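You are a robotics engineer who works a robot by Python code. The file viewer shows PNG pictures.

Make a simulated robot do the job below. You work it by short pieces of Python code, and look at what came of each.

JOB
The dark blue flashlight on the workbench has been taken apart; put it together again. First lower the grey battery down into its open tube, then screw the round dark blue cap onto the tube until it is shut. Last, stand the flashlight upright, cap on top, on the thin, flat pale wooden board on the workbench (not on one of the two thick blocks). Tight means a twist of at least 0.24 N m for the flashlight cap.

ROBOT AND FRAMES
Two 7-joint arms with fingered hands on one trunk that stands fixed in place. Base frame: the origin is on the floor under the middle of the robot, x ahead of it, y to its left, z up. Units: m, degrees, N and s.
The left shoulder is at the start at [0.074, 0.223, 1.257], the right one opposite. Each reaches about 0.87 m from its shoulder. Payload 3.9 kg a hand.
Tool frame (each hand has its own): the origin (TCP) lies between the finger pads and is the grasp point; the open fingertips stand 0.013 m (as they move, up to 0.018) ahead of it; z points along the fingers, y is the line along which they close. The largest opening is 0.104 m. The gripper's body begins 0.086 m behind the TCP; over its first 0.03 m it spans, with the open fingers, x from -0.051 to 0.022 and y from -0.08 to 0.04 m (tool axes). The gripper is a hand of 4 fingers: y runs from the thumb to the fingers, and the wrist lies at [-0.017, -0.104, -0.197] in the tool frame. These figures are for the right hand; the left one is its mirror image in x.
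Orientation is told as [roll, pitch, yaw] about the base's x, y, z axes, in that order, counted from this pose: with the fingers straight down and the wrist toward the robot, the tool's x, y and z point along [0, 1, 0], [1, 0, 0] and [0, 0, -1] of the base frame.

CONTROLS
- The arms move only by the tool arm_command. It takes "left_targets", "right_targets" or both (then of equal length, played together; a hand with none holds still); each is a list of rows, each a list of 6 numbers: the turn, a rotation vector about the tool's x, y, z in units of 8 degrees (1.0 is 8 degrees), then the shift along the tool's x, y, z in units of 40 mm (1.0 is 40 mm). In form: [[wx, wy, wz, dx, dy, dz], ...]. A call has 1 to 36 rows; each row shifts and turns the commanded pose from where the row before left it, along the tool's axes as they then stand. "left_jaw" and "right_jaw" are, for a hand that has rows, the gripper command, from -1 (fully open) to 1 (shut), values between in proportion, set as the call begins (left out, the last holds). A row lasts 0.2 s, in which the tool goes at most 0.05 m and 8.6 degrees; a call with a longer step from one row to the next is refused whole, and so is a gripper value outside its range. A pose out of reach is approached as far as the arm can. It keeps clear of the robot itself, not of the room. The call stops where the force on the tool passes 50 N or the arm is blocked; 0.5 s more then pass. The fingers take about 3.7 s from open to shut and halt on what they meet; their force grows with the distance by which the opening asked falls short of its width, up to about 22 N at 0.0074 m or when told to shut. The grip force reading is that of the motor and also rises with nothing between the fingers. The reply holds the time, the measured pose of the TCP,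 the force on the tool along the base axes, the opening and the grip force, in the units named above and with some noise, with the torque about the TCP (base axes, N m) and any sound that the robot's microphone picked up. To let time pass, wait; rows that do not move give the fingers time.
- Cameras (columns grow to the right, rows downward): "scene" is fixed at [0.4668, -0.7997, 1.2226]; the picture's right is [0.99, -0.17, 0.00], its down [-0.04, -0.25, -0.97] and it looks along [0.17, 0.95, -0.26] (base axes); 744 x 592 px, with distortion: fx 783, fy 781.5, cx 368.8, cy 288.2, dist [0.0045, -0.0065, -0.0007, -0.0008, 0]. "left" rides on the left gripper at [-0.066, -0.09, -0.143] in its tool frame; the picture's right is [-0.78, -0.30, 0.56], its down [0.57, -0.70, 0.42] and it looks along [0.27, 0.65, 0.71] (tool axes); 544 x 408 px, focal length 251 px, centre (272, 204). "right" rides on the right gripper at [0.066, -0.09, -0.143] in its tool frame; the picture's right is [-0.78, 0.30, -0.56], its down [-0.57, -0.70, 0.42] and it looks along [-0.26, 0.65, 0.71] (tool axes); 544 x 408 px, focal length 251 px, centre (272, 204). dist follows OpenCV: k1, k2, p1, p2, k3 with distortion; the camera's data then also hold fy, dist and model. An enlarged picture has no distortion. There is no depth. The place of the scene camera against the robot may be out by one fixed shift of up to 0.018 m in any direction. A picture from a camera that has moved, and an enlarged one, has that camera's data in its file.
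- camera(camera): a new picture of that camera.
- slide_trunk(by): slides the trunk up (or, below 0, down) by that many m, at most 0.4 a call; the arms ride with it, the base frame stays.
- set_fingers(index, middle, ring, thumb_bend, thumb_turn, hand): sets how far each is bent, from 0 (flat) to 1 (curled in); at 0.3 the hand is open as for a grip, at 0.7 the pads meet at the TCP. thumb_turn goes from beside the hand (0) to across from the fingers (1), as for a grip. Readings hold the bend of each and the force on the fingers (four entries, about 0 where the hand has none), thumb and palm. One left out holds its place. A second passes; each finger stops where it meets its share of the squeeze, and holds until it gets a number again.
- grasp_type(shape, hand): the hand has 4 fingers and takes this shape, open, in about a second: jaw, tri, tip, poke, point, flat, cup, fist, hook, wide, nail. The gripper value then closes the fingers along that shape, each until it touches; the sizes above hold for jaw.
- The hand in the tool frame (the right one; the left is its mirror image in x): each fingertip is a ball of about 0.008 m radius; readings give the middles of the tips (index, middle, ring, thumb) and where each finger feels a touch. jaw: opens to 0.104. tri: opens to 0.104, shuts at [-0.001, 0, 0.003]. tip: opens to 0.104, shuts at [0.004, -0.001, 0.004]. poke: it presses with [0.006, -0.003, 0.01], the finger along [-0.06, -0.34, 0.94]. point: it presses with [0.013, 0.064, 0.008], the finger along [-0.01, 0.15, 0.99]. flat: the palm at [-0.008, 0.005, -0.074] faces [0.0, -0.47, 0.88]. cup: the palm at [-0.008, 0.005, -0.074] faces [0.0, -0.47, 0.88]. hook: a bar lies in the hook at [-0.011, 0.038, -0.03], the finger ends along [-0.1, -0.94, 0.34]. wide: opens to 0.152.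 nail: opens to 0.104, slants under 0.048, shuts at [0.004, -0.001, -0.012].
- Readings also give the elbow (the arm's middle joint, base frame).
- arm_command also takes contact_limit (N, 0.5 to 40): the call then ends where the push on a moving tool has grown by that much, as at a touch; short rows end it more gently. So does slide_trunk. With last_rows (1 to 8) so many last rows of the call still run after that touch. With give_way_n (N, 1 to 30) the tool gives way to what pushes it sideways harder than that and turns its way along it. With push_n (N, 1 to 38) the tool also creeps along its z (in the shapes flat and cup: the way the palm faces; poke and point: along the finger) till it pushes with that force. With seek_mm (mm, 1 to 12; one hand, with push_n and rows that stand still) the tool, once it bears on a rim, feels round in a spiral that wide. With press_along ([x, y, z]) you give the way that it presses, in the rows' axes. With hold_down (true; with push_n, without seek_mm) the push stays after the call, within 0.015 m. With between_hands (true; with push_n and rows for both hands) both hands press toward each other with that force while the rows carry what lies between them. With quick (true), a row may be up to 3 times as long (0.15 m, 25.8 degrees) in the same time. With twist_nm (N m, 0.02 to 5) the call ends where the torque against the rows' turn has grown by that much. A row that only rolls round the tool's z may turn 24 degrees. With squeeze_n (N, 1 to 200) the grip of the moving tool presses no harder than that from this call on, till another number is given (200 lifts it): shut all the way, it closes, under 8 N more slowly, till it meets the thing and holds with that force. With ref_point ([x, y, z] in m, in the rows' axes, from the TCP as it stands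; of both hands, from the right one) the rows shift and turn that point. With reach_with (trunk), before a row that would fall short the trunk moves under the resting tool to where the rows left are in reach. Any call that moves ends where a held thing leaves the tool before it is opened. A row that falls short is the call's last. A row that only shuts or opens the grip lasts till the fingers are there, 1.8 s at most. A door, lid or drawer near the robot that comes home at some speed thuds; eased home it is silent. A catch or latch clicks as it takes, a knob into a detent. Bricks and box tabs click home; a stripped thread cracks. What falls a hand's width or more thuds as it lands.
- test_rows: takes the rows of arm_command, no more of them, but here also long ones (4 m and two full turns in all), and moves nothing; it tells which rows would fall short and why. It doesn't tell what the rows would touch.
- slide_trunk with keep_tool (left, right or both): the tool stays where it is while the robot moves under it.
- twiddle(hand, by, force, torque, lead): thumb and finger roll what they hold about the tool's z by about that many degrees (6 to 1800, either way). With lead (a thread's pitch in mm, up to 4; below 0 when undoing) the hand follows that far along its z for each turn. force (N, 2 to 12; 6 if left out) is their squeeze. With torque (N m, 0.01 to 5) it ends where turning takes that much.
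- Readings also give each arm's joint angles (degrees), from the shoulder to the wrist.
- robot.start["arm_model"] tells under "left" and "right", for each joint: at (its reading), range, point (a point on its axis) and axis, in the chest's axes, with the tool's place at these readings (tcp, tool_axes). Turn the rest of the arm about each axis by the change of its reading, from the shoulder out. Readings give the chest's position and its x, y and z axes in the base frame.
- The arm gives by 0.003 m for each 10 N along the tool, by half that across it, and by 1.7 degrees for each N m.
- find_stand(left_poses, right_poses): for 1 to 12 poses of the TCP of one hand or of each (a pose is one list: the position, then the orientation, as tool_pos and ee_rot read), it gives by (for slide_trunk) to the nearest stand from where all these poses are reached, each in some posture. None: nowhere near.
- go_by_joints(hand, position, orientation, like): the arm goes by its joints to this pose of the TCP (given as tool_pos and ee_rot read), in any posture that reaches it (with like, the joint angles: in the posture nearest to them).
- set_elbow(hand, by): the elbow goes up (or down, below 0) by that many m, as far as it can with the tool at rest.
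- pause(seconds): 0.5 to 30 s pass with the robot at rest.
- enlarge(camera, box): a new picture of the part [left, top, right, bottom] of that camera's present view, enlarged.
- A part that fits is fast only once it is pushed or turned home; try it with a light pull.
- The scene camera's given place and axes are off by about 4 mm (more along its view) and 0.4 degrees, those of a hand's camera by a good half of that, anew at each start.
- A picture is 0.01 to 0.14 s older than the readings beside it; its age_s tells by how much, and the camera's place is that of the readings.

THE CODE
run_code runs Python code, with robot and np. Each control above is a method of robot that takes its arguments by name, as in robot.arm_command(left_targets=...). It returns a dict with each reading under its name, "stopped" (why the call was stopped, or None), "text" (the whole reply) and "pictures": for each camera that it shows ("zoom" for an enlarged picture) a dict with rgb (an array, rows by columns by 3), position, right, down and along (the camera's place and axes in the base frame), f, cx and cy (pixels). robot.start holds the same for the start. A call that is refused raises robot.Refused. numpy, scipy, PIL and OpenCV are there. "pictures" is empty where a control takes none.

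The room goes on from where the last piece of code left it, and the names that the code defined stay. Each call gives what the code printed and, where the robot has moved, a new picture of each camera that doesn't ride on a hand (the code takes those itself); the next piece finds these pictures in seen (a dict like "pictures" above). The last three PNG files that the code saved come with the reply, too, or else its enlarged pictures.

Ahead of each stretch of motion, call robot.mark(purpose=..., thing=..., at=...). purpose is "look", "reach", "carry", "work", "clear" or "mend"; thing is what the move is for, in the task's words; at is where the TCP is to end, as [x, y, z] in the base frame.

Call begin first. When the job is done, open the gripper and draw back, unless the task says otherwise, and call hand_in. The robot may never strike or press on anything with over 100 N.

Request:
begin()

```text
The code runs in /workdir/runs/start0.
time_s: 0.0
left_tool_pos: [0.4631, 0.391, 1.2351]
left_ee_rot: [0.1, 0.1, 0.0]
left_wrist_force: [1.2, -0.5, 0.2]
left_moment: [-0.02, 0.01, -0.02]
left_width: 0.1039
left_gripper_force: 0.1
left_shape: jaw
left_bend: [0.3, 0.3, 0.3, 0.3, 0.98]
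left_finger forces: [0.1, 0.0, 0.0, 0.0, 0.0, 0.0]
left_fingertips: [[-0.0122, 0.0586, 0.0026], [0.0108, 0.0596, 0.0042], [0.0348, 0.0596, -0.0003], [-0.0004, -0.0596, 0.0014]]
left_joint angles: [10.4, 70.3, 28.9, 128.4, 75.0, -101.9, 30.1]
left_elbow: [0.1284, 0.498, 1.1805]
right_tool_pos: [0.4982, -0.0678, 1.2303]
right_ee_rot: [0.0, -0.1, -0.1]
right_wrist_force: [0.6, -0.5, 0.3]
right_moment: [0.02, 0.01, -0.02]
right_width: 0.1037
right_gripper_force: 0.0
right_shape: jaw
right_bend: [0.3, 0.3, 0.3, 0.3, 0.98]
right_finger forces: [0.1, 0.1, 0.0, 0.0, 0.0, 0.0]
right_fingertips: [[0.0128, 0.059, 0.0034], [-0.0113, 0.0597, 0.0038], [-0.0349, 0.0586, -0.0005], [0.0, -0.06, 0.0014]]
right_joint angles: [77.5, 58.2, -38.8, 111.4, -111.8, 101.8, -119.4]
right_elbow: [0.3193, -0.3955, 1.2992]
trunk travel left (down, up): [-0.709, 0.231]
chest position: [0.0002, -0.0012, 1.2566]
chest axes: [[1.0, 0.0002, -0.0002], [-0.0002, 1.0, -0.0001], [0.0002, 0.0001, 1.0]]
at 0 s; pictures: scene
```

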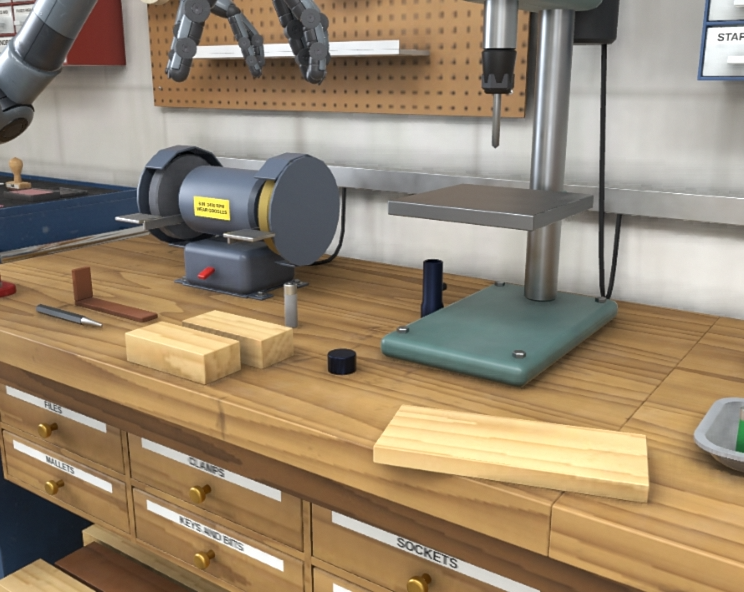

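```python
from PIL import Image
import json
print({k:v for k,v in robot.start.items() if k not in('pictures','text')})
def save(p,name):
    Image.fromarray(np.asarray(p['rgb']).astype('uint8')).save(name)
def info(p): return {k:(np.round(v,4).tolist() if k!='model' else v) for k,v in p.items() if k!='rgb'}
P0={}
for c in ['scene','left','right']:
    r=robot.camera(camera=c); P0[c]=r['pictures'][c]; print(c,info(P0[c])); save(P0[c],c+'0.png')
```

```text
{'stopped': None, 'time_s': 0.0, 'left_tool_pos': [0.4631, 0.391, 1.2351], 'left_ee_rot': [0.1, 0.1, 0.0], 'left_wrist_force': [1.2, -0.5, 0.2], 'left_moment': [-0.02, 0.01, -0.02], 'left_width': 0.1039, 'left_gripper_force': 0.1, 'left_shape': 'jaw', 'left_bend': [0.3, 0.3, 0.3, 0.3, 0.98], 'left_finger forces': [0.1, 0.0, 0.0, 0.0, 0.0, 0.0], 'left_fingertips': [[-0.0122, 0.0586, 0.0026], [0.0108, 0.0596, 0.0042], [0.0348, 0.0596, -0.0003], [-0.0004, -0.0596, 0.0014]], 'left_joint angles': [10.4, 70.3, 28.9, 128.4, 75.0, -101.9, 30.1], 'left_elbow': [0.1284, 0.498, 1.1805], 'right_tool_pos': [0.4982, -0.0678, 1.2303], 'right_ee_rot': [0.0, -0.1, -0.1], 'right_wrist_force': [0.6, -0.5, 0.3], 'right_moment': [0.02, 0.01, -0.02], 'right_width': 0.1037, 'right_gripper_force': 0.0, 'right_shape': 'jaw', 'right_bend': [0.3, 0.3, 0.3, 0.3, 0.98], 'right_finger forces': [0.1, 0.1, 0.0, 0.0, 0.0, 0.0], 'right_fingertips': [[0.0128, 0.059, 0.0034], [-0.0113, 0.0597, 0.0038], [-0.0349, 0.0586, -0.0005], [0.0, -0.06, 0.0014]], 'right_joint angles': [77.5, 58.2, -38.8, 111.4, -111.8, 101.8, -119.4], 'right_elbow': [0.3193, -0.3955, 1.2992], 'trunk travel left (down, up)': [-0.709, 0.231], 'chest position': [0.0002, -0.0012, 1.2566], 'chest axes': [[1.0, 0.0002, -0.0002], [-0.0002, 1.0, -0.0001], [0.0002, 0.0001, 1.0]], 'arm_model':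 {'left': {'at': [10.4, 70.29, 28.94, 128.43, 74.95, -101.9, 30.11], 'range': [[-66.0, 170.0], [-23.0, 147.0], [-147.0, 147.0], [2.0, 144.0], [-164.0, 164.0], [-115.0, 115.0], [-172.0, 172.0]], 'point': [[0.0698, 0.1534, 0.0001], [0.0735, 0.2228, 0.0004], [0.0829, 0.3043, -0.028], [0.1284, 0.4978, -0.0765], [0.2058, 0.4683, 0.0005], [0.3584, 0.4079, 0.1754], [0.3915, 0.4079, 0.1314]], 'axis': [[0.0001, -0.9553, -0.2956], [0.9835, -0.0534, 0.1726], [-0.1084, -0.9385, 0.3277], [0.6024, -0.3243, -0.7294], [-0.5521, 0.4906, -0.6741], [-0.4003, -0.8652, -0.3019], [-0.6018, -0.0002, 0.7986]], 'slides': [False, False, False, False, False, False, False], 'tcp': [0.4629, 0.3911, -0.0212], 'tool_axes': [[-0.0003, 1.0, -0.0001], [1.0, 0.0003, 0.0], [0.0, -0.0001, -1.0]]}, 'right': {'at': [77.55, 58.19, -38.85, 111.45, -111.77, 101.81, -119.44], 'range': [[-66.0, 170.0], [-23.0, 147.0], [-147.0, 147.0], [2.0, 144.0], [-164.0, 164.0], [-115.0, 115.0], [-172.0, 172.0]], 'point': [[0.0698, -0.1537, 0.0001], [0.0898, -0.2184, 0.0155], [0.1538, -0.2769, 0.0188], [0.3199, -0.3942, 0.0415], [0.375, -0.3128, 0.0975], [0.3926, -0.085, 0.1703], [0.4257, -0.085, 0.1263]], 'axis': [[-0.0001, -0.9554, 0.2954], [-0.2154, -0.2885, -0.9329], [0.737, -0.6748, 0.0385], [-0.3638, -0.348, 0.864], [0.2608, 0.8524, 0.4532], [-0.6955, 0.4914, -0.5242], [0.602, 0.0002, -0.7985]], 'slides': [False, False, False, False, False, False, False], 'tcp': [0.4971, -0.0682, -0.0263], 'tool_axes': [[-0.0002, 1.0, 0.0001], [1.0, 0.0002, 0.0002], [0.0002, 0.0001, -1.0]]}}}
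scene {'position': [0.4668, -0.7997, 1.2226], 'right': [0.9852, -0.1715, 0.0], 'down': [-0.0438, -0.2517, -0.9668], 'along': [0.1658, 0.9525, -0.2555], 'f': 783.0, 'cx': 368.8, 'cy': 288.2, 'fy': 781.5, 'dist': [0.0045, -0.0065, -0.0007, -0.0008, 0.0], 'model': 'radial', 'age_s': 0.075}
left {'position': [0.3728, 0.3255, 1.378], 'right': [-0.2949, -0.7767, -0.5566], 'down': [-0.7008, 0.5718, -0.4265], 'along': [0.6496, 0.2643, -0.7129], 'f': 251.4, 'cx': 272.0, 'cy': 204.0, 'age_s': 0.048}
right {'position': [0.4073, -0.0009, 1.3741], 'right': [0.2985, -0.7757, 0.5561], 'down': [-0.6996, -0.5742, -0.4252], 'along': [0.6492, -0.2621, -0.7141], 'f': 251.4, 'cx': 272.0, 'cy': 204.0, 'age_s': 0.046}
at 0 s; pictures: scene0.png, left0.png, right0.png
```

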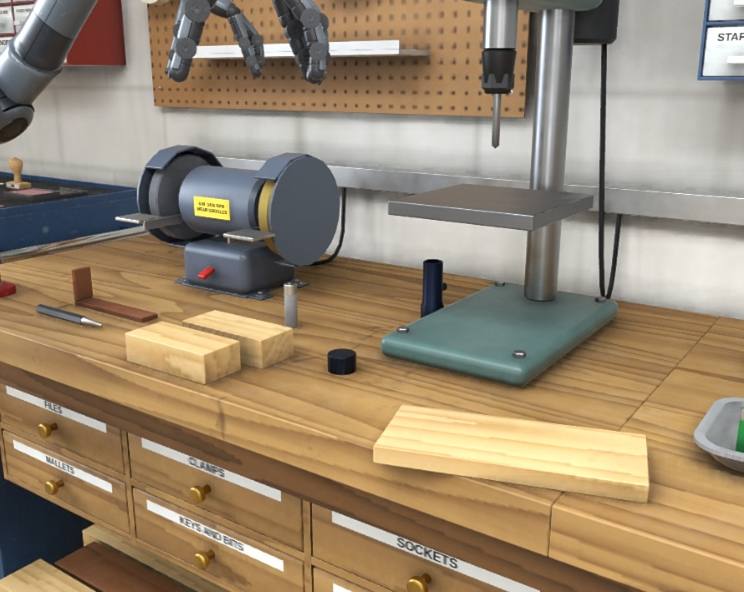

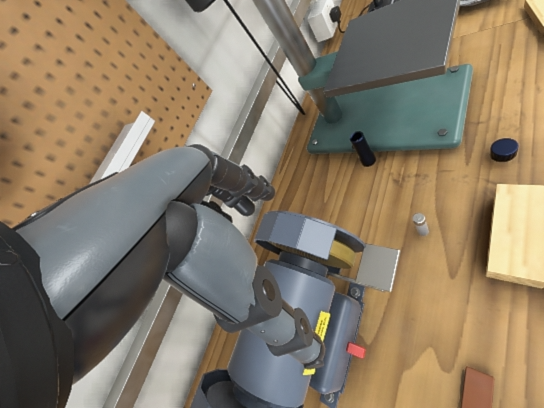

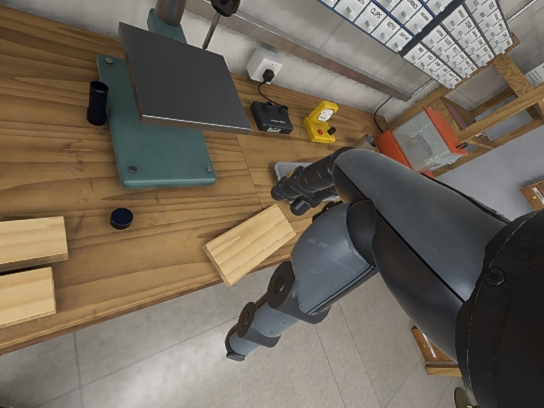

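```python
Z={}
def zoom(cam,box,name):
    r=robot.enlarge(camera=cam,box=box); p=r['pictures']['zoom']; Z[name]=p; save(p,name+'.png'); print(name,p['rgb'].shape,info(p)); return p
zoom('scene',[385,245,485,335],'s_tube')
zoom('scene',[245,265,345,345],'s_bat')
zoom('scene',[295,320,395,400],'s_cap')
```

```text
s_tube (590, 744, 3) {'position': [0.4668, -0.7997, 1.2226], 'right': [0.9852, -0.1715, 0.0], 'down': [-0.0438, -0.2517, -0.9668], 'along': [0.1658, 0.9525, -0.2555], 'f': 5124.5, 'cx': -61.5, 'cy': 283.2, 'age_s': 0.075}
s_bat (590, 744, 3) {'position': [0.4668, -0.7997, 1.2226], 'right': [0.9852, -0.1715, 0.0], 'down': [-0.0438, -0.2517, -0.9668], 'along': [0.1658, 0.9525, -0.2555], 'f': 5765.8, 'cx': 915.2, 'cy': 171.0, 'age_s': 0.075}
s_cap (590, 744, 3) {'position': [0.4668, -0.7997, 1.2226], 'right': [0.9852, -0.1715, 0.0], 'down': [-0.0438, -0.2517, -0.9668], 'along': [0.1658, 0.9525, -0.2555], 'f': 5759.7, 'cx': 546.8, 'cy': -234.3, 'age_s': 0.075}
at 0 s; pictures: s_tube.png, s_bat.png, s_cap.png
```

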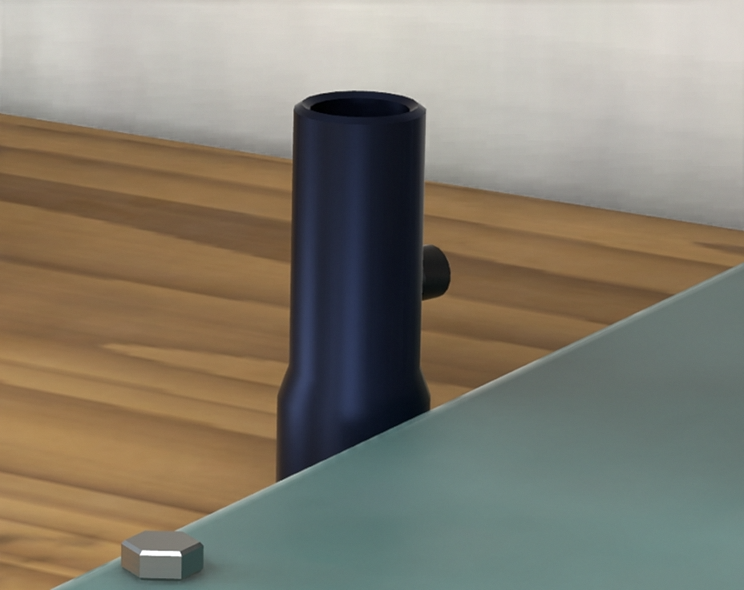

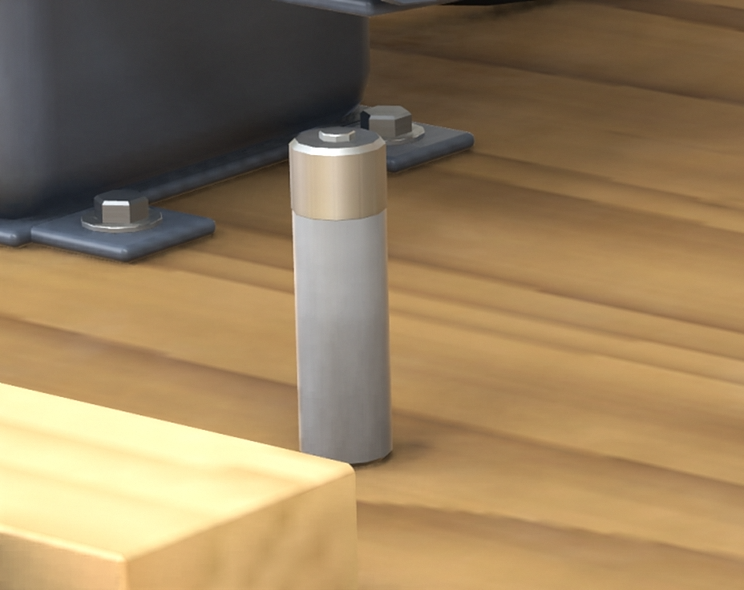

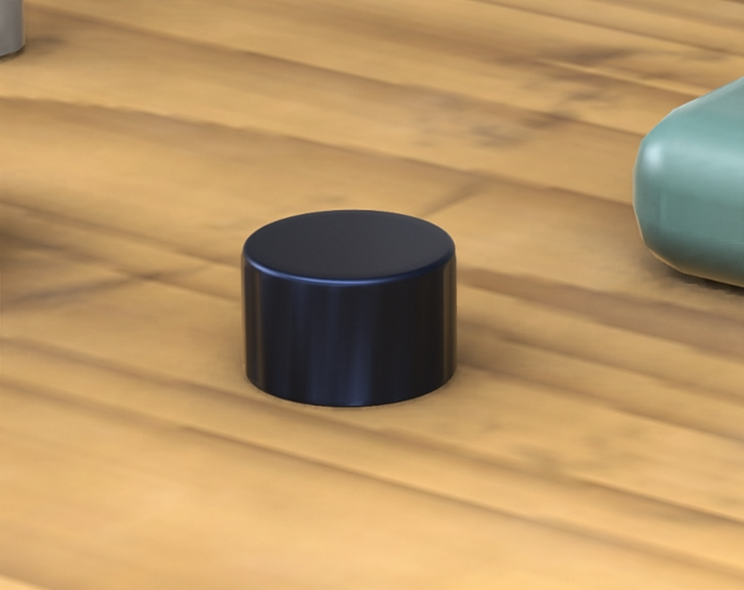

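```python
zoom('left',[325,115,405,180],'l_tube')
zoom('left',[385,195,455,255],'l_bat')
zoom('left',[465,120,540,180],'l_cap')
```

```text
l_tube (408, 544, 3) {'position': [0.3728, 0.3255, 1.378], 'right': [-0.2949, -0.7767, -0.5566], 'down': [-0.7008, 0.5718, -0.4265], 'along': [0.6496, 0.2643, -0.7129], 'f': 1578.2, 'cx': -311.8, 'cy': 558.6, 'age_s': 0.048}
l_bat (408, 544, 3) {'position': [0.3728, 0.3255, 1.378], 'right': [-0.2949, -0.7767, -0.5566], 'down': [-0.7008, 0.5718, -0.4265], 'along': [0.6496, 0.2643, -0.7129], 'f': 1709.7, 'cx': -734.4, 'cy': 61.2, 'age_s': 0.048}
l_cap (408, 544, 3) {'position': [0.3728, 0.3255, 1.378], 'right': [-0.2949, -0.7767, -0.5566], 'down': [-0.7008, 0.5718, -0.4265], 'along': [0.6496, 0.2643, -0.7129], 'f': 1709.7, 'cx': -1295.4, 'cy': 571.2, 'age_s': 0.048}
at 0 s; pictures: l_tube.png, l_bat.png, l_cap.png
```

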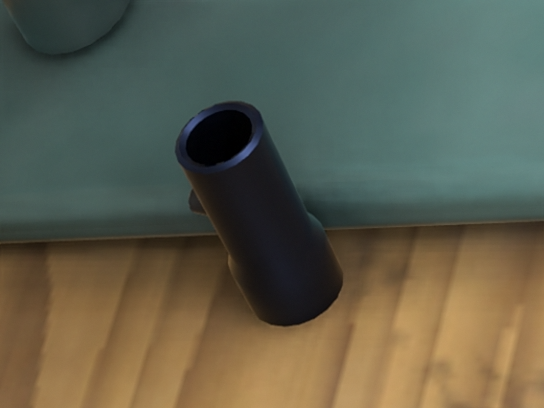

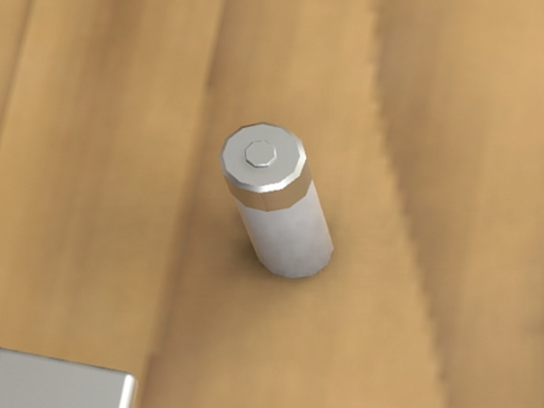

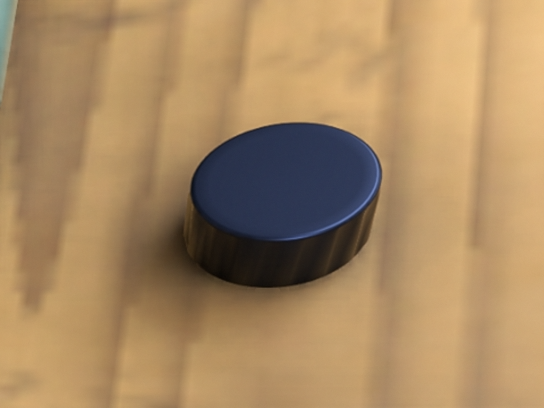

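```python
zoom('right',[60,70,140,135],'r_tube')
zoom('right',[85,190,160,250],'r_cap')
zoom('right',[190,190,320,300],'r_board')
```

```text
r_tube (408, 544, 3) {'position': [0.4073, -0.0009, 1.3741], 'right': [0.2985, -0.7757, 0.5561], 'down': [-0.6996, -0.5742, -0.4252], 'along': [0.6492, -0.2621, -0.7141], 'f': 1578.2, 'cx': 1351.6, 'cy': 841.1, 'age_s': 0.046}
r_cap (408, 544, 3) {'position': [0.4073, -0.0009, 1.3741], 'right': [0.2985, -0.7757, 0.5561], 'down': [-0.6996, -0.5742, -0.4252], 'along': [0.6492, -0.2621, -0.7141], 'f': 1709.7, 'cx': 1288.6, 'cy': 95.2, 'age_s': 0.046}
r_board (408, 544, 3) {'position': [0.4073, -0.0009, 1.3741], 'right': [0.2985, -0.7757, 0.5561], 'down': [-0.6996, -0.5742, -0.4252], 'along': [0.6492, -0.2621, -0.7141], 'f': 932.6, 'cx': 335.1, 'cy': 51.9, 'age_s': 0.046}
at 0 s; pictures: r_tube.png, r_cap.png, r_board.png
```

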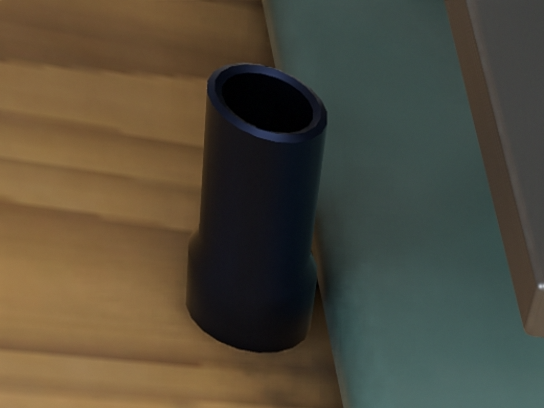

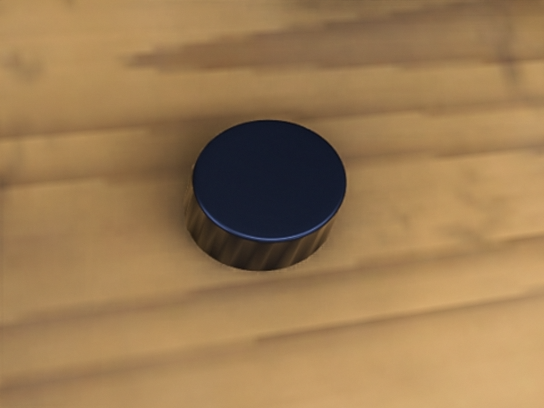

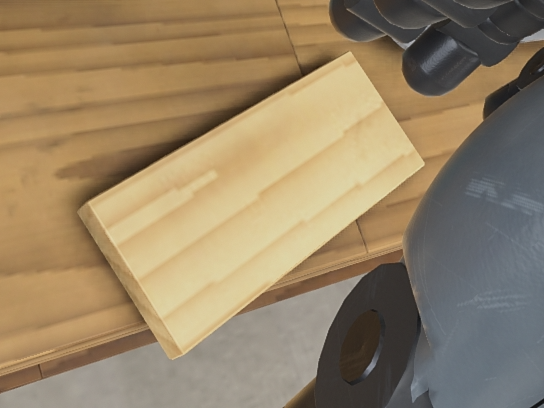

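```python
def ray(p,u,v):
    d=np.array(p['along'])+np.array(p['right'])*(u-p['cx'])/p['f']+np.array(p['down'])*(v-p['cy'])/p.get('fy',p['f'])
    return np.array(p['position'],float),d/np.linalg.norm(d)
def tri(*obs):
    A=np.zeros((3,3));b=np.zeros(3);rs=[ray(*o) for o in obs]
    for o,d in rs:
        M=np.eye(3)-np.outer(d,d);A+=M;b+=M@o
    x=np.linalg.solve(A,b)
    return x.round(4),[round(float(np.linalg.norm(np.cross(x-o,d))),4) for o,d in rs]
def onz(p,u,v,z):
    o,d=ray(p,u,v);return (o+d*(z-o[2])/d[2]).round(4)
def proj(p,X):
    d=np.array(X)-np.array(p['position']);z=d@np.array(p['along'])
    return np.stack([p['cx']+p['f']*(d@np.array(p['right']))/z,p['cy']+p.get('fy',p['f'])*(d@np.array(p['down']))/z],-1)
o=dict(tube=[(Z['s_tube'],360,106),(Z['l_tube'],219.5,137),(Z['r_tube'],267,101)],
 bat=[(Z['s_bat'],337,131),(Z['l_bat'],260.5,153)],
 cap=[(Z['s_cap'],349,245),(Z['l_cap'],286,180),(Z['r_cap'],269.5,180)])
for k,v in o.items():
    print(k,tri(*v))
    if len(v)==3: print('  lr',tri(*v[1:]),'sl',tri(*v[:2]),'sr',tri(v[0],v[2]))
S,L,R=P0['scene'],P0['left'],P0['right']
print('board',tri((S,402,405),(Z['r_board'],88,203)),tri((S,374,446),(Z['r_board'],182,353)),tri((S,649,485),(Z['r_board'],424,163)),tri((S,646,434),(Z['r_board'],351,52)))
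print('drill bolts',tri((S,402,328),(L,443,132),(R,132,169)),tri((S,520,353),(L,453,70),(R,209,169)),tri((S,499,283),(L,314,141),(R,109,60)))
print('table corners',tri((S,388,201),(L,445,68),(R,140,116)),tri((S,530,215),(R,251,129)),tri((S,461,184),(L,326,88),(R,120,22)))
```

```text
tube (array([0.7461, 0.2446, 0.9774]), [0.0053, 0.0051, 0.007])
  lr (array([0.7611, 0.2465, 0.9636]), [0.0003, 0.0003]) sl (array([0.744 , 0.2497, 0.9784]), [0.0027, 0.0027]) sr (array([0.7404, 0.2341, 0.9822]), [0.0032, 0.0032])
bat (array([0.5447, 0.2626, 0.9523]), [0.0046, 0.0046])
cap (array([0.5938, 0.0784, 0.908 ]), [0.0067, 0.0045, 0.0059])
  lr (array([0.6024, 0.076 , 0.8961]), [0.0005, 0.0005]) sl (array([0.5915, 0.0831, 0.9081]), [0.0042, 0.0042]) sr (array([0.591 , 0.0732, 0.9117]), [0.0051, 0.0051])
board (array([ 0.6316, -0.0758,  0.9058]), [0.005, 0.005]) (array([ 0.588 , -0.1598,  0.9044]), [0.0054, 0.0054]) (array([ 0.796 , -0.2669,  0.9035]), [0.0033, 0.0033]) (array([ 0.8384, -0.183 ,  0.9061]), [0.0025, 0.0025])
drill bolts (array([0.6756, 0.1207, 0.9223]), [0.006, 0.0046, 0.0058]) (array([0.7894, 0.0114, 0.9199]), [0.0042, 0.0049, 0.0055]) (array([0.8703, 0.3151, 0.9239]), [0.006, 0.0065, 0.007])
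table corners (array([0.6553, 0.1221, 1.082 ]), [0.0046, 0.0046, 0.006]) (array([ 0.7805, -0.0123,  1.0867]), [0.0028, 0.0028]) (array([0.7835, 0.2461, 1.0868]), [0.0053, 0.0052, 0.0058])
at 0 s; pictures: none, as the robot has not moved
```

```python
from scipy.optimize import least_squares
from scipy.spatial.transform import Rotation as Rot
import cv2
sets=[o['tube'],o['cap'],o['bat'],[(S,402,328),(L,443,132),(R,132,169)],[(S,520,353),(L,453,70),(R,209,169)],[(S,499,283),(L,314,141),(R,109,60)],
[(S,388,201),(L,445,68),(R,140,116)],[(S,461,184),(L,326,88),(R,120,22)],[(S,402,405),(Z['r_board'],88,203)],[(S,374,446),(Z['r_board'],182,353)]]
def sh(p,s):
    if abs(p['position'][1]+0.7997)<1e-3:
        q=dict(p);q['position']=np.array(p['position'])+s;return q
    return p
def res(s):
    out=[]
    for i,st in enumerate(sets):
        ob=[(sh(p,s),u,v) for p,u,v in st]
        rs=[ray(*x) for x in ob];A=sum(np.eye(3)-np.outer(d,d) for _,d in rs);b=sum((np.eye(3)-np.outer(d,d))@o_ for o_,d in rs);x=np.linalg.solve(A,b)
        for o_,d in rs: out+=list(np.cross(x-o_,d)*(3 if i<3 else 1))
    return np.array(out+list(s*0.05))
f=least_squares(res,np.zeros(3));SS=f.x;print(SS)
for st in sets: print(tri(*[(sh(p,SS),u,v) for p,u,v in st]))
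Ss=sh(S,SS)
# bench height from bottom of battery and cap
for nm,(u,v),top,r in [('s_bat',(345,464),2,.007),('s_cap',(351,406),1,.017)]:
    X=tri(*[(sh(p,SS),u_,v_) for p,u_,v_ in sets[top]])[0]
    o_,d=ray(sh(Z[nm],SS),u,v);h=np.linalg.norm((X-o_)[:2])-r
    print(nm,o_+d*h/np.linalg.norm(d[:2]), 'depth',(X-o_)@np.array(S['along']))
X=tri(*[(sh(p,SS),u_,v_) for p,u_,v_ in sets[0]])[0];print((X-Ss['position'])@np.array(S['along']))
```

```text
[ 0.0137447  -0.01943521 -0.00727759]
(array([0.76  , 0.2463, 0.9651]), [0.0004, 0.0005, 0.0007])
(array([0.603 , 0.0758, 0.8948]), [0.0002, 0.0006, 0.0007])
(array([0.5553, 0.2604, 0.9388]), [0.0, 0.0])
(array([0.6871, 0.119 , 0.909 ]), [0.0003, 0.0004, 0.0005])
(array([0.8039, 0.0064, 0.9065]), [0.0006, 0.0002, 0.0008])
(array([0.8876, 0.319 , 0.91  ]), [0.0017, 0.0032, 0.0018])
(array([0.6667, 0.1204, 1.0724]), [0.0016, 0.0017, 0.0005])
(array([0.7989, 0.2479, 1.0771]), [0.0017, 0.0026, 0.0012])
(array([ 0.6449, -0.0788,  0.8892]), [0.0004, 0.0004])
(array([ 0.5996, -0.1658,  0.8885]), [0.0005, 0.0005])
s_bat [0.55470174 0.25342466 0.87379002] depth 1.1113031934202706
s_cap [0.60082327 0.05893943 0.87273917] depth 0.9546223534202704
1.1250925534202705
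at 0 s; pictures: none, as the robot has not moved
```

```python
zoom('scene',[100,130,360,400],'s_gr')
zoom('left',[240,170,544,408],'l_gr')
ZB=0.873
def ortho(p,z,x0=0.25,x1=1.0,y0=-0.35,y1=0.7,s=800):
    xs=np.linspace(x1,x0,int((x1-x0)*s));ys=np.linspace(y1,y0,int((y1-y0)*s))
    X,Y=np.meshgrid(xs,ys,indexing='ij');uv=proj(p,np.stack([X,Y,X*0+z],-1)).astype('float32')
    im=cv2.remap(np.asarray(p['rgb']).astype('uint8'),uv[...,0],uv[...,1],cv2.INTER_LINEAR)
    for x in np.arange(0.3,1.0,0.1):
        r=int((x1-x)*s);cv2.line(im,(0,r),(im.shape[1],r),(255,255,255),1);cv2.putText(im,'%.1f'%x,(0,r),0,.5,(255,0,0),2)
    for y in np.arange(-.3,0.7,0.1):
        c=int((y1-y)*s);cv2.line(im,(c,0),(c,im.shape[0]),(255,255,255),1);cv2.putText(im,'%.1f'%y,(c,15),0,.5,(255,0,0),2)
    return im
Image.fromarray(ortho(L,ZB)).save('ortho.png')
```

```text
s_gr (590, 744, 3) {'position': [0.4668, -0.7997, 1.2226], 'right': [0.9852, -0.1715, 0.0], 'down': [-0.0438, -0.2517, -0.9668], 'along': [0.1658, 0.9525, -0.2555], 'f': 1708.2, 'cx': 674.3, 'cy': 345.5, 'age_s': 0.075}
l_gr (408, 544, 3) {'position': [0.3728, 0.3255, 1.378], 'right': [-0.2949, -0.7767, -0.5566], 'down': [-0.7008, 0.5718, -0.4265], 'along': [0.6496, 0.2643, -0.7129], 'f': 431.0, 'cx': 77.7, 'cy': 58.3, 'age_s': 0.048}
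at 0 s; pictures: s_gr.png, l_gr.png, ortho.png
```

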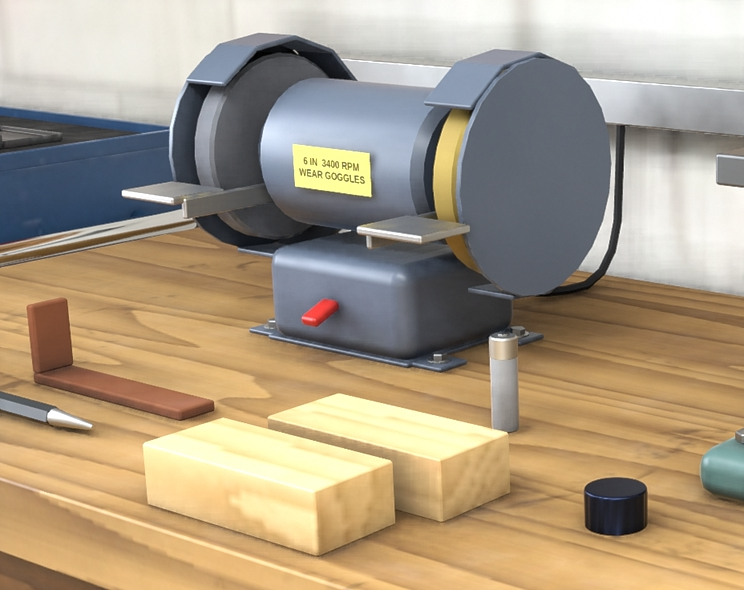

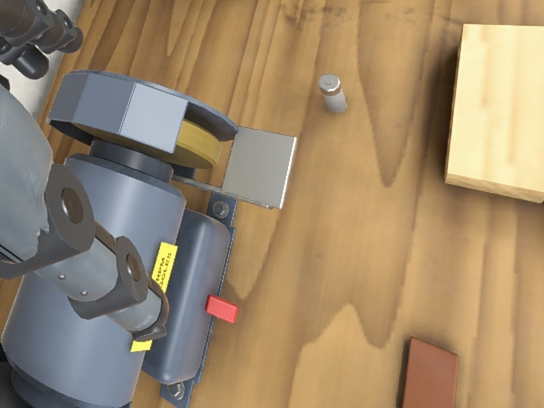

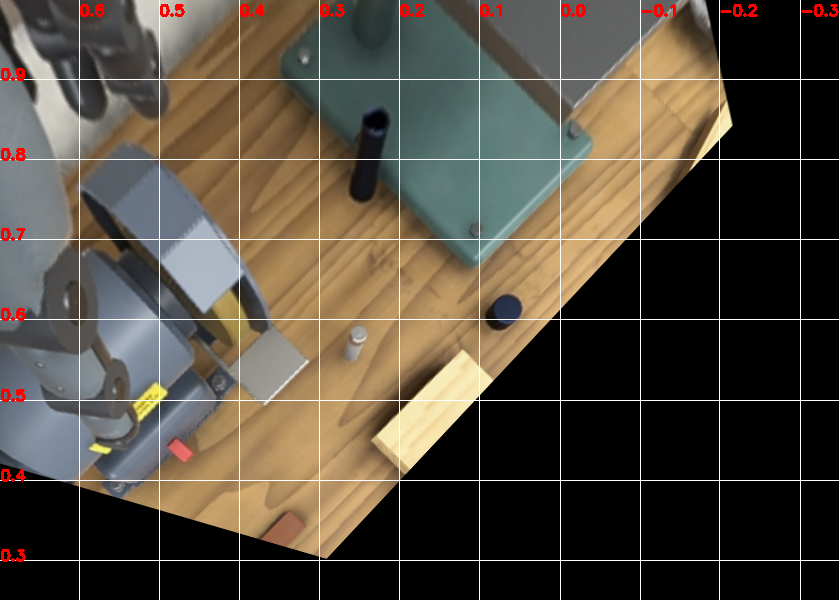

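```python
sg=sh(Z['s_gr'],SS);lg=Z['l_gr']
print('rest',tri((sg,421,235),(lg,296,137)),tri((sg,357,227),(lg,281,206)),tri((sg,469,226),(lg,238,127)))
print('guard',tri((sg,472,107),(lg,188,98)),tri((sg,425,102),(lg,173,151)),tri((sg,500,69),(lg,135,82)),tri((sg,536,54),(lg,88,74)))
print('block',tri((sg,509,434),(lg,463,25)),tri((sg,339,393),(lg,448,174)),tri((sg,509,434),(R,63,217)))
zb=0.918
print([onz(sg,u,v,zb) for u,v in [(509,434),(339,393),(268,417),(441,461)]])
print([onz(sg,u,v,zb) for u,v in [(393,461),(221,418),(143,443),(317,491)]])
print('basecorners',[onz(L,u,v,0.895) for u,v in [(461,149),(472,66),(307,152)]])
print('board',[onz(Z['r_board'],u,v,0.889) for u,v in [(88,203),(182,353),(424,163),(351,52)]])
print('edge',[onz(R,u,v,ZB) for u,v in [(0,348),(200,285)]])
print('drill tip',tri((Ss,495,147),(R,204,48)))
```

```text
rest (array([0.5061, 0.3167, 0.9948]), [0.0003, 0.0003]) (array([0.4646, 0.3576, 0.9942]), [0.0007, 0.0007]) (array([0.5399, 0.3514, 0.9932]), [0.0003, 0.0003])
guard (array([0.5457, 0.3657, 1.0738]), [0.0003, 0.0003]) (array([0.5146, 0.396 , 1.0743]), [0.0002, 0.0002]) (array([0.5686, 0.3919, 1.0977]), [0.0017, 0.0017]) (array([0.5972, 0.4231, 1.1052]), [0.002, 0.002])
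block (array([0.5483, 0.1368, 0.9096]), [0.0004, 0.0004]) (array([0.4484, 0.2363, 0.9108]), [0.0011, 0.0011]) (array([0.5486, 0.1358, 0.9101]), [0.0, 0.0])
[array([0.5469, 0.1111, 0.918 ]), array([0.4502, 0.2118, 0.918 ]), array([0.4099, 0.1681, 0.918 ]), array([0.5068, 0.0694, 0.918 ])]
[array([0.4811, 0.0739, 0.918 ]), array([0.3828, 0.1708, 0.918 ]), array([0.3436, 0.1297, 0.918 ]), array([0.4418, 0.0318, 0.918 ])]
basecorners [array([0.6432, 0.1186, 0.895 ]), array([ 0.7919, -0.0243,  0.895 ]), array([0.8911, 0.3516, 0.895 ])]
board [array([ 0.6455, -0.0789,  0.889 ]), array([ 0.5999, -0.1656,  0.889 ]), array([ 0.8124, -0.2766,  0.889 ]), array([ 0.8577, -0.1905,  0.889 ])]
edge [array([0.3834, 0.0789, 0.873 ]), array([ 0.5751, -0.1125,  0.873 ])]
drill tip (array([0.8021, 0.1189, 1.1374]), [0.0002, 0.0002])
at 0 s; pictures: none, as the robot has not moved
```

```python
from scipy.interpolate import PchipInterpolator, CubicSpline
from scipy.spatial.transform import Slerp, RotationSpline
R0=np.array([[0,1,0],[1,0,0],[0,0,-1.]]).T
def e2R(e): return Rot.from_euler('xyz',e,degrees=True).as_matrix()@R0
def R2e(Rm): return Rot.from_matrix(Rm@R0.T).as_euler('xyz',degrees=True)
def Rside(al,th):  # left hand, index up, heading al, tilted down by th
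    a,t=np.radians([al,th]);h=np.array([np.cos(a),np.sin(a),0]);up=np.array([0,0,1.])
    z=h*np.cos(t)-up*np.sin(t);x=-h*np.sin(t)-up*np.cos(t);return np.stack([x,np.cross(z,x),z],1)
r=robot.camera(camera='scene');print([k for k in r.keys()]);print(r['text'])
BAT=np.array([0.5553,0.2604,0.938]);TUBE=np.array([0.7603,0.2463,0.965]);CAP=np.array([0.603,0.0758,0.895])
def pl(p,Rm): return [float(x) for x in list(p)+list(R2e(Rm))]
for nm,p,Rm in [('bat',BAT-[0,0,.007],Rside(10,45)),('over',TUBE+[0,0,.065],Rside(-25,45)),('in',TUBE+[0,0,.012],Rside(-25,45)),('tube',TUBE-[0,0,.044],Rside(-10,25)),('spot',[.61,0,.921],Rside(-25,25))]:
    print(nm,np.round(pl(p,Rm),3),robot.find_stand(left_poses=[pl(p,Rm)])['text'])
```

```text
['stopped', 'text', 'taken', 'pictures']
taken
bat [  0.555   0.26    0.931 -45.      0.    100.   ] by: 0.0
over [  0.76    0.246   1.03  -45.      0.     65.   ] by: 0.0
in [  0.76    0.246   0.977 -45.      0.     65.   ] by: -0.1
tube [  0.76    0.246   0.921 -65.      0.     80.   ] by: -0.1
spot [  0.61    0.      0.921 -65.      0.     65.   ] by: 0.0
at 0 s; pictures: scene
```

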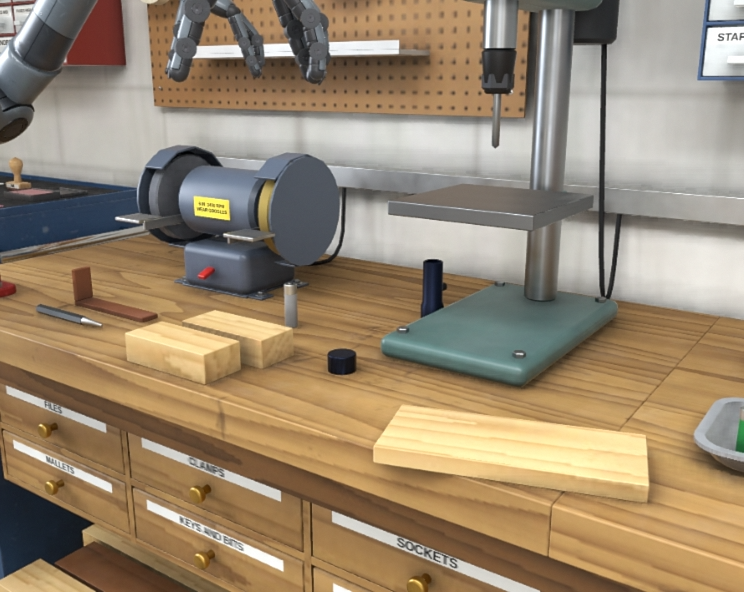

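```python
AM=robot.start['arm_model'];CH=np.array([0,0,1.2566])
def fk(h,q,ch):
    m=AM[h];Rm=np.eye(3);t=np.zeros(3);pts=[]
    for i in range(7):
        p=np.array(m['point'][i]);a=np.array(m['axis'][i]);a=a/np.linalg.norm(a)
        pts.append(Rm@p+t+ch)
        Ri=Rot.from_rotvec(a*np.radians(q[i]-m['at'][i])).as_matrix()
        t=t+Rm@(p-Ri@p);Rm=Rm@Ri
    return Rm@np.array(m['tcp'])+t+ch,Rm@np.array(m['tool_axes']).T,np.array(pts)
def ik(h,p,Rm,q0,ch):
    rg=np.array(AM[h]['range']);q0=np.clip(q0,rg[:,0]+2.1,rg[:,1]-2.1);mid=rg.mean(1);hw=(rg[:,1]-rg[:,0])/2
    def f(q):
        a,b,_=fk(h,q,ch);return np.r_[(a-p)*100,Rot.from_matrix(b@Rm.T).as_rotvec()*20,(q-q0)*0.002,((q-mid)/hw)**3*.05]
    s=least_squares(f,q0,bounds=(rg[:,0]+2,rg[:,1]-2));a,b,pts=fk(h,s.x,ch)
    return s.x,np.linalg.norm(a-p),pts
for dz in(-0.05,-0.1):
    ch=CH+[0,0,dz];q=np.array(AM['left']['at']);print('dz',dz)
    for nm,p,Rm in [('mid',[.5,.3,1.1],Rside(-40,65)),('bat',BAT-[0,0,.007],Rside(10,45)),('over',TUBE+[0,0,.065],Rside(-25,45)),('in',TUBE+[0,0,.012],Rside(-25,45)),('tube',TUBE-[0,0,.044],Rside(-10,25)),('spot',[.61,0,.921],Rside(-30,25))]:
        q,e,pts=ik('left',np.array(p),Rm,q,ch);print(nm,q.round(),round(e,4),'elb',pts[3].round(2),'wr',pts[5].round(2))
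    q=np.array(AM['right']['at'])
    for nm,p,yaw in [('cap',CAP-[0,0,.007],20)]+[('spot',[.61,0,.965],y) for y in(30,60,90,120,60,0,-30,-60,-90)]+[('board',[.70,-.165,.98],0)]:
        q,e,pts=ik('right',np.array(p),e2R([0,0,yaw]),q,ch);print(nm,yaw,q.round(),round(e,4),'elb',pts[3].round(2),'wr',pts[5].round(2))
```

```text
dz -0.05
mid [  13.   49.    0.  142.   28. -109.   90.] 0.0 elb [0.16 0.44 1.03] wr [0.36 0.28 1.27]
bat [  14.   27.  -37.  111.  -27. -108.  146.] 0.0 elb [0.17 0.34 0.96] wr [0.42 0.13 1.06]
over [ 39.  34. -28.  88.   2. -74. 116.] 0.0 elb [0.28 0.35 1.04] wr [0.58 0.22 1.16]
in [ 35.  32. -30.  85.  -2. -68. 119.] 0.0 elb [0.27 0.34 1.02] wr [0.58 0.22 1.1 ]
tube [ 29.  25. -35.  72. -33. -60. 159.] 0.0 elb [0.24 0.31 0.99] wr [0.56 0.18 0.99]
spot [ 18.  15. -52.  95. -44. -69. 153.] 0.0 elb [0.18 0.27 0.94] wr [0.4  0.   0.99]
cap 20 [  65.   29.  -63.   78. -135.   61. -135.] 0.0 elb [ 0.36 -0.28  1.12] wr [0.51 0.02 1.08]
spot 30 [  66.   44.  -58.   87. -118.   60. -155.] 0.0 elb [ 0.34 -0.35  1.16] wr [ 0.53 -0.07  1.16]
spot 60 [  95.   51. -100.   89.  -90.   29. -170.] 0.0167 elb [ 0.35 -0.34  1.28] wr [ 0.51 -0.08  1.15]
spot 90 [ 120.   20. -145.   64. -152.  -50.  -93.] 0.0 elb [ 0.35 -0.17  1.36] wr [ 0.63 -0.1   1.16]
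spot 120 [ 110.   13. -141.   42. -162.  -76. -108.] 0.0 elb [ 0.37 -0.16  1.3 ] wr [ 0.68 -0.08  1.16]
spot 60 [ 128.   23. -145.   81. -150.  -25.  -70.] 0.0 elb [ 0.33 -0.18  1.39] wr [ 0.57 -0.1   1.16]
spot 0 [ 122.   31. -130.   85.  -87.   36.  -99.] 0.0 elb [ 0.34 -0.22  1.38] wr [ 0.51 -0.02  1.16]
spot -30 [ 122.   22. -129.   77.  -80.   55.  -77.] 0.0 elb [ 0.34 -0.18  1.37] wr [0.51 0.04 1.16]
spot -60 [ 117.   15. -127.   61.  -71.   76.  -62.] 0.0 elb [ 0.35 -0.15  1.33] wr [0.54 0.08 1.16]
spot -90 [ 108.    6. -126.   38.  -63.   95.  -49.] 0.0 elb [ 0.36 -0.12  1.28] wr [0.59 0.1  1.16]
board 0 [ 104.   54. -118.   74.  -85.   36. -135.] 0.0 elb [ 0.33 -0.35  1.32] wr [ 0.6  -0.18  1.18]
dz -0.1
mid [  18.   64.    4.  142.   46. -107.   99.] 0.0 elb [0.16 0.48 1.05] wr [0.36 0.28 1.27]
bat [  17.   25.  -33.  115.  -28. -113.  138.] 0.0 elb [0.18 0.32 0.91] wr [0.42 0.13 1.06]
over [ 42.  31. -22.  90.   2. -80. 109.] 0.0 elb [0.29 0.33 0.99] wr [0.58 0.22 1.16]
in [ 38.  29. -24.  88.  -1. -74. 112.] 0.0 elb [0.28 0.33 0.98] wr [0.58 0.22 1.1 ]
tube [ 30.  23. -29.  79. -31. -63. 149.] 0.0 elb [0.25 0.31 0.94] wr [0.56 0.18 0.99]
spot [ 19.  13. -49. 101. -42. -73. 145.] 0.0 elb [0.19 0.26 0.89] wr [0.4  0.   0.99]
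cap 20 [  69.   30.  -61.   81. -131.   66. -136.] 0.0 elb [ 0.36 -0.29  1.09] wr [0.51 0.02 1.08]
spot 30 [  68.   45.  -54.   87. -115.   65. -156.] 0.0 elb [ 0.34 -0.35  1.12] wr [ 0.53 -0.07  1.16]
spot 60 [  94.   54.  -92.   91.  -90.   37. -170.] 0.0184 elb [ 0.34 -0.35  1.24] wr [ 0.51 -0.07  1.15]
spot 90 [ 126.   22. -145.   66. -153.  -54.  -89.] 0.0 elb [ 0.34 -0.18  1.33] wr [ 0.63 -0.1   1.16]
spot 120 [ 115.   16. -140.   44. -162.  -79. -106.] 0.0 elb [ 0.36 -0.16  1.28] wr [ 0.68 -0.08  1.16]
spot 60 [ 134.   25. -145.   82. -155.  -28.  -64.] 0.0 elb [ 0.31 -0.18  1.37] wr [ 0.57 -0.1   1.16]
spot 0 [ 125.   36. -127.   87.  -83.   40. -106.] 0.0 elb [ 0.33 -0.24  1.35] wr [ 0.51 -0.02  1.16]
spot -30 [ 126.   26. -127.   78.  -78.   59.  -82.] 0.0 elb [ 0.33 -0.19  1.34] wr [0.51 0.04 1.16]
spot -60 [ 122.   18. -126.   63.  -69.   79.  -65.] 0.0 elb [ 0.34 -0.15  1.31] wr [0.54 0.08 1.16]
spot -90 [ 113.    9. -126.   41.  -61.   98.  -51.] 0.0 elb [ 0.36 -0.12  1.26] wr [0.59 0.1  1.16]
board 0 [ 108.   57. -115.   74.  -82.   41. -139.] 0.0 elb [ 0.32 -0.35  1.29] wr [ 0.6  -0.18  1.18]
at 0 s; pictures: none, as the robot has not moved
```

```python
ST=dict(robot.start)
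def cur(h): return np.array(ST[h+'_tool_pos'],float),e2R(ST[h+'_ee_rot'])
CMD={h:cur(h) for h in('left','right')}
from scipy.ndimage import gaussian_filter1d
def dense(wps,blend=0.35,N=60):
    # polyline with rounded corners, in position and orientation
    P=[np.array(w[0],float) for w in wps];Q=[Rot.from_matrix(w[1]).as_quat() for w in wps]
    for i in range(1,len(Q)):
        if Q[i]@Q[i-1]<0:Q[i]=-Q[i]
    X=[np.r_[p,q] for p,q in zip(P,Q)];out=[];a=X[0];t=np.linspace(0,1,N)[:,None]
    for i in range(1,len(X)-1):
        l0=np.linalg.norm(P[i]-P[i-1])+1e-6;l1=np.linalg.norm(P[i+1]-P[i])+1e-6;m=min(l0,l1)
        b=X[i]+(X[i-1]-X[i])*min(.5,blend*min(1,2*m/l0));c=X[i]+(X[i+1]-X[i])*min(.5,blend*min(1,2*m/l1))
        out+=[a+(b-a)*t,(1-t)**2*b+2*t*(1-t)*X[i]+t**2*c];a=c
    out.append(a+(X[-1]-a)*t);D=np.vstack(out);D[:,3:]/=np.linalg.norm(D[:,3:],axis=1)[:,None];return D
def plan(wps,v=0.035,w=7.0,n=None,blend=0.45,ramp=0.3):
    D=dense(wps,blend);Rr=Rot.from_quat(D[:,3:])
    ds=np.maximum(np.linalg.norm(np.diff(D[:,:3],axis=0),axis=1)/v,np.degrees((Rr[1:]*Rr[:-1].inv()).magnitude())/w)+1e-9
    s=np.r_[0,np.cumsum(ds)]
    if n is None:n=max(1,int(np.ceil(s[-1]/(1-ramp))))
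    tt=np.linspace(0,1,400);vv=np.clip(np.minimum(tt,1-tt)/max(ramp,1e-6),0,1);cs=np.r_[0,np.cumsum((vv[1:]+vv[:-1])/2)];cs/=cs[-1]
    si=np.interp(np.linspace(0,1,n+1),tt,cs)*s[-1]
    Y=np.stack([np.interp(si,s,D[:,k]) for k in range(7)],1)
    return [(y[:3],Rot.from_quat(y[3:]).as_matrix()) for y in Y]
def rows(ps):
    return [[float(x) for x in np.r_[Rot.from_matrix(a[1].T@b[1]).as_rotvec(degrees=True)/8,a[1].T@(b[0]-a[0])/0.04]] for a,b in zip(ps[:-1],ps[1:])]
def show(r,hs=('left','right'),full=False):
    ST.update({k:v for k,v in r.items() if k not in('pictures',)})
    print('t',r.get('time_s'),'stopped:',r['stopped'],{k:v for k,v in r.items() if not k.startswith(('left_','right_')) and k not in('text','pictures','stopped','time_s','chest axes','trunk travel left (down, up)')})
    for h in hs: print(' ',h,{k[len(h)+1:]:v for k,v in r.items() if k.startswith(h+'_')})
def jaw(wd): return float(np.clip(1-2*wd/0.104,-1,1))
def Rz(y): return e2R([0,0,y])
SPOT=np.array([0.575,0.215,ZB])
pr=plan([CMD['right'],(BAT+[0,-0.02,.13],Rz(38)),(BAT+[0,0,-.008],Rz(40))]);print(len(pr));print(robot.test_rows(right_targets=rows(pr))['text'])
for th in (20,25,30):
  for al in (-10,-20):
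    pl_=plan([CMD['left'],([.56,.29,1.10],Rside(-45,50)),([.68,.265,.95],Rside(al,th)),(TUBE-[0,0,.044],Rside(al,th))]);print(th,al,len(pl_));print(robot.test_rows(left_targets=rows(pl_))['text'])
pr=[CMD['right'],(SPOT+[0,0,.15],Rz(40))]+[(SPOT+[0,0,.09],Rz(y)) for y in(40,50,60,70,80,40,0,-20,-30,-40,-50,-60,-70)];print(robot.test_rows(right_targets=rows(pr))['text'])
```

```text
21
every row is in reach
right fingertips at the last pose, as now bent (base frame): [[0.591, 0.307, 0.927], [0.606, 0.29, 0.926], [0.621, 0.271, 0.93], [0.507, 0.222, 0.929]]
20 -10 26
every row is in reach
left fingertips at the last pose, as now bent (base frame): [[0.778, 0.303, 0.932], [0.771, 0.305, 0.91], [0.76, 0.307, 0.889], [0.752, 0.187, 0.922]]
20 -20 25
every row is in reach
left fingertips at the last pose, as now bent (base frame): [[0.788, 0.299, 0.932], [0.782, 0.302, 0.91], [0.771, 0.306, 0.889], [0.742, 0.189, 0.922]]
25 -10 25
every row is in reach
left fingertips at the last pose, as now bent (base frame): [[0.779, 0.303, 0.932], [0.77, 0.305, 0.91], [0.757, 0.308, 0.89], [0.751, 0.187, 0.922]]
25 -20 25
every row is in reach
left fingertips at the last pose, as now bent (base frame): [[0.788, 0.299, 0.932], [0.78, 0.303, 0.91], [0.767, 0.308, 0.89], [0.741, 0.189, 0.922]]
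30 -10 25
every row is in reach
left fingertips at the last pose, as now bent (base frame): [[0.78, 0.303, 0.931], [0.769, 0.306, 0.91], [0.754, 0.308, 0.892], [0.751, 0.187, 0.922]]
30 -20 24
every row is in reach
left fingertips at the last pose, as now bent (base frame): [[0.789, 0.299, 0.931], [0.78, 0.303, 0.91], [0.765, 0.309, 0.892], [0.741, 0.19, 0.922]]
right hand would fall short: row 4, 5, 6, 7, 10, 11, 12, 13, 14 (row 4: joint 7 at its end (1 is at the shoulder); short by 0.001 m and 7.0 degrees; no clear posture reaches the last pose from here; it does with the tool turned by [27.0, -13.0, 0.0] degrees about the base axes; with reach_with the robot looks for a place from which the rows are in reach)
right fingertips at the last pose, as now bent (base frame): [[0.605, 0.164, 0.96], [0.583, 0.155, 0.959], [0.56, 0.147, 0.963], [0.552, 0.271, 0.962]]
at 0 s; pictures: scene
```

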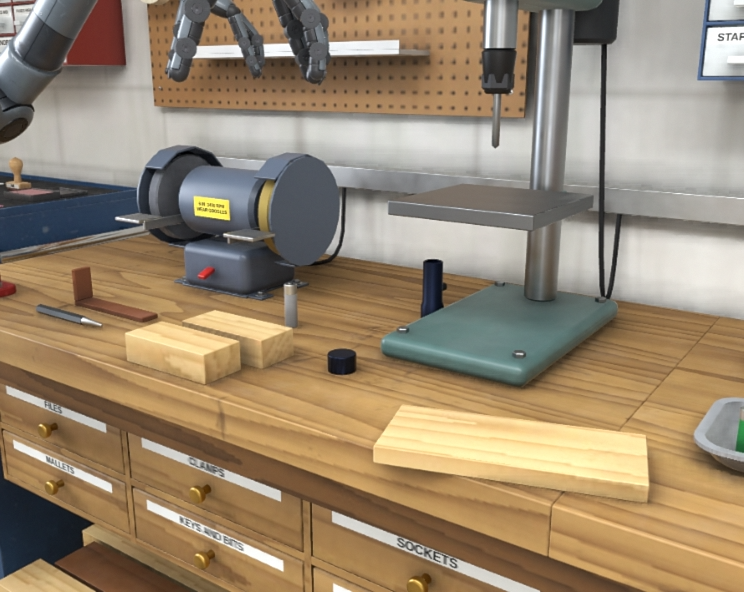

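```python
A=np.array([0.57,0.225,ZB+.03]);B=np.array([0.595,-0.012,ZB]);TH=22;GH=0.049
for al in(-15,-25):
    Lw=[CMD['left'],CMD['left'],CMD['left'],CMD['left'],([.56,.29,1.10],Rside(-45,50)),([.68,.265,.95],Rside(-12,TH)),(TUBE-[0,0,.043],Rside(-12,TH)),(A+[0,0,GH],Rside(-25,TH))]
    Rw=[CMD['right'],(BAT+[0,-0.02,.13],Rz(38)),(BAT+[0,0,-.008],Rz(40)),([.55,.02,1.09],Rz(15))]+[([.55,.02,1.09],Rz(15))]*4
    Rw+=[(A+[0,0,.18],Rz(10)),(A+[0,0,.105],Rz(10)),(A+[0,0,.16],Rz(10)),(CAP+[0,0,.15],Rz(25)),(CAP-[0,0,.008],Rz(25)),(CAP+[0,0,.17],Rz(25))];Lw+=[Lw[-1]]*6
    ys=(30,20,0,-30,-60,-80,-90,-100,-110,-120)
    Rw+=[(B+[0,0,.15],Rz(25))]+[(B+[0,0,.09],Rz(y)) for y in ys];Lw+=[(B+[0,0,GH],Rside(al,TH))]*(1+len(ys))
    cv=lambda W:[(np.array(a,float),b) for a,b in W]
    t=robot.test_rows(left_targets=rows(cv(Lw)),right_targets=rows(cv(Rw)));print(al,len(Lw)-1,t['text'])
print(t.keys())
```

```text
-15 24 every row is in reach
left fingertips at the last pose, as now bent (base frame): [[0.618, 0.043, 0.933], [0.611, 0.046, 0.911], [0.598, 0.049, 0.891], [0.581, -0.07, 0.923]]
right fingertips at the last pose, as now bent (base frame): [[0.575, -0.069, 0.96], [0.554, -0.059, 0.959], [0.534, -0.046, 0.963], [0.623, 0.04, 0.962]]
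-25 24 every row is in reach
left fingertips at the last pose, as now bent (base frame): [[0.627, 0.038, 0.933], [0.621, 0.042, 0.911], [0.609, 0.048, 0.891], [0.571, -0.067, 0.923]]
right fingertips at the last pose, as now bent (base frame): [[0.575, -0.069, 0.96], [0.554, -0.059, 0.959], [0.534, -0.046, 0.963], [0.623, 0.04, 0.962]]
dict_keys(['stopped', 'text', 'every row is in reach', 'left fingertips at the last pose, as now bent (base frame)', 'right fingertips at the last pose, as now bent (base frame)', 'pictures'])
at 0 s; pictures: scene
```

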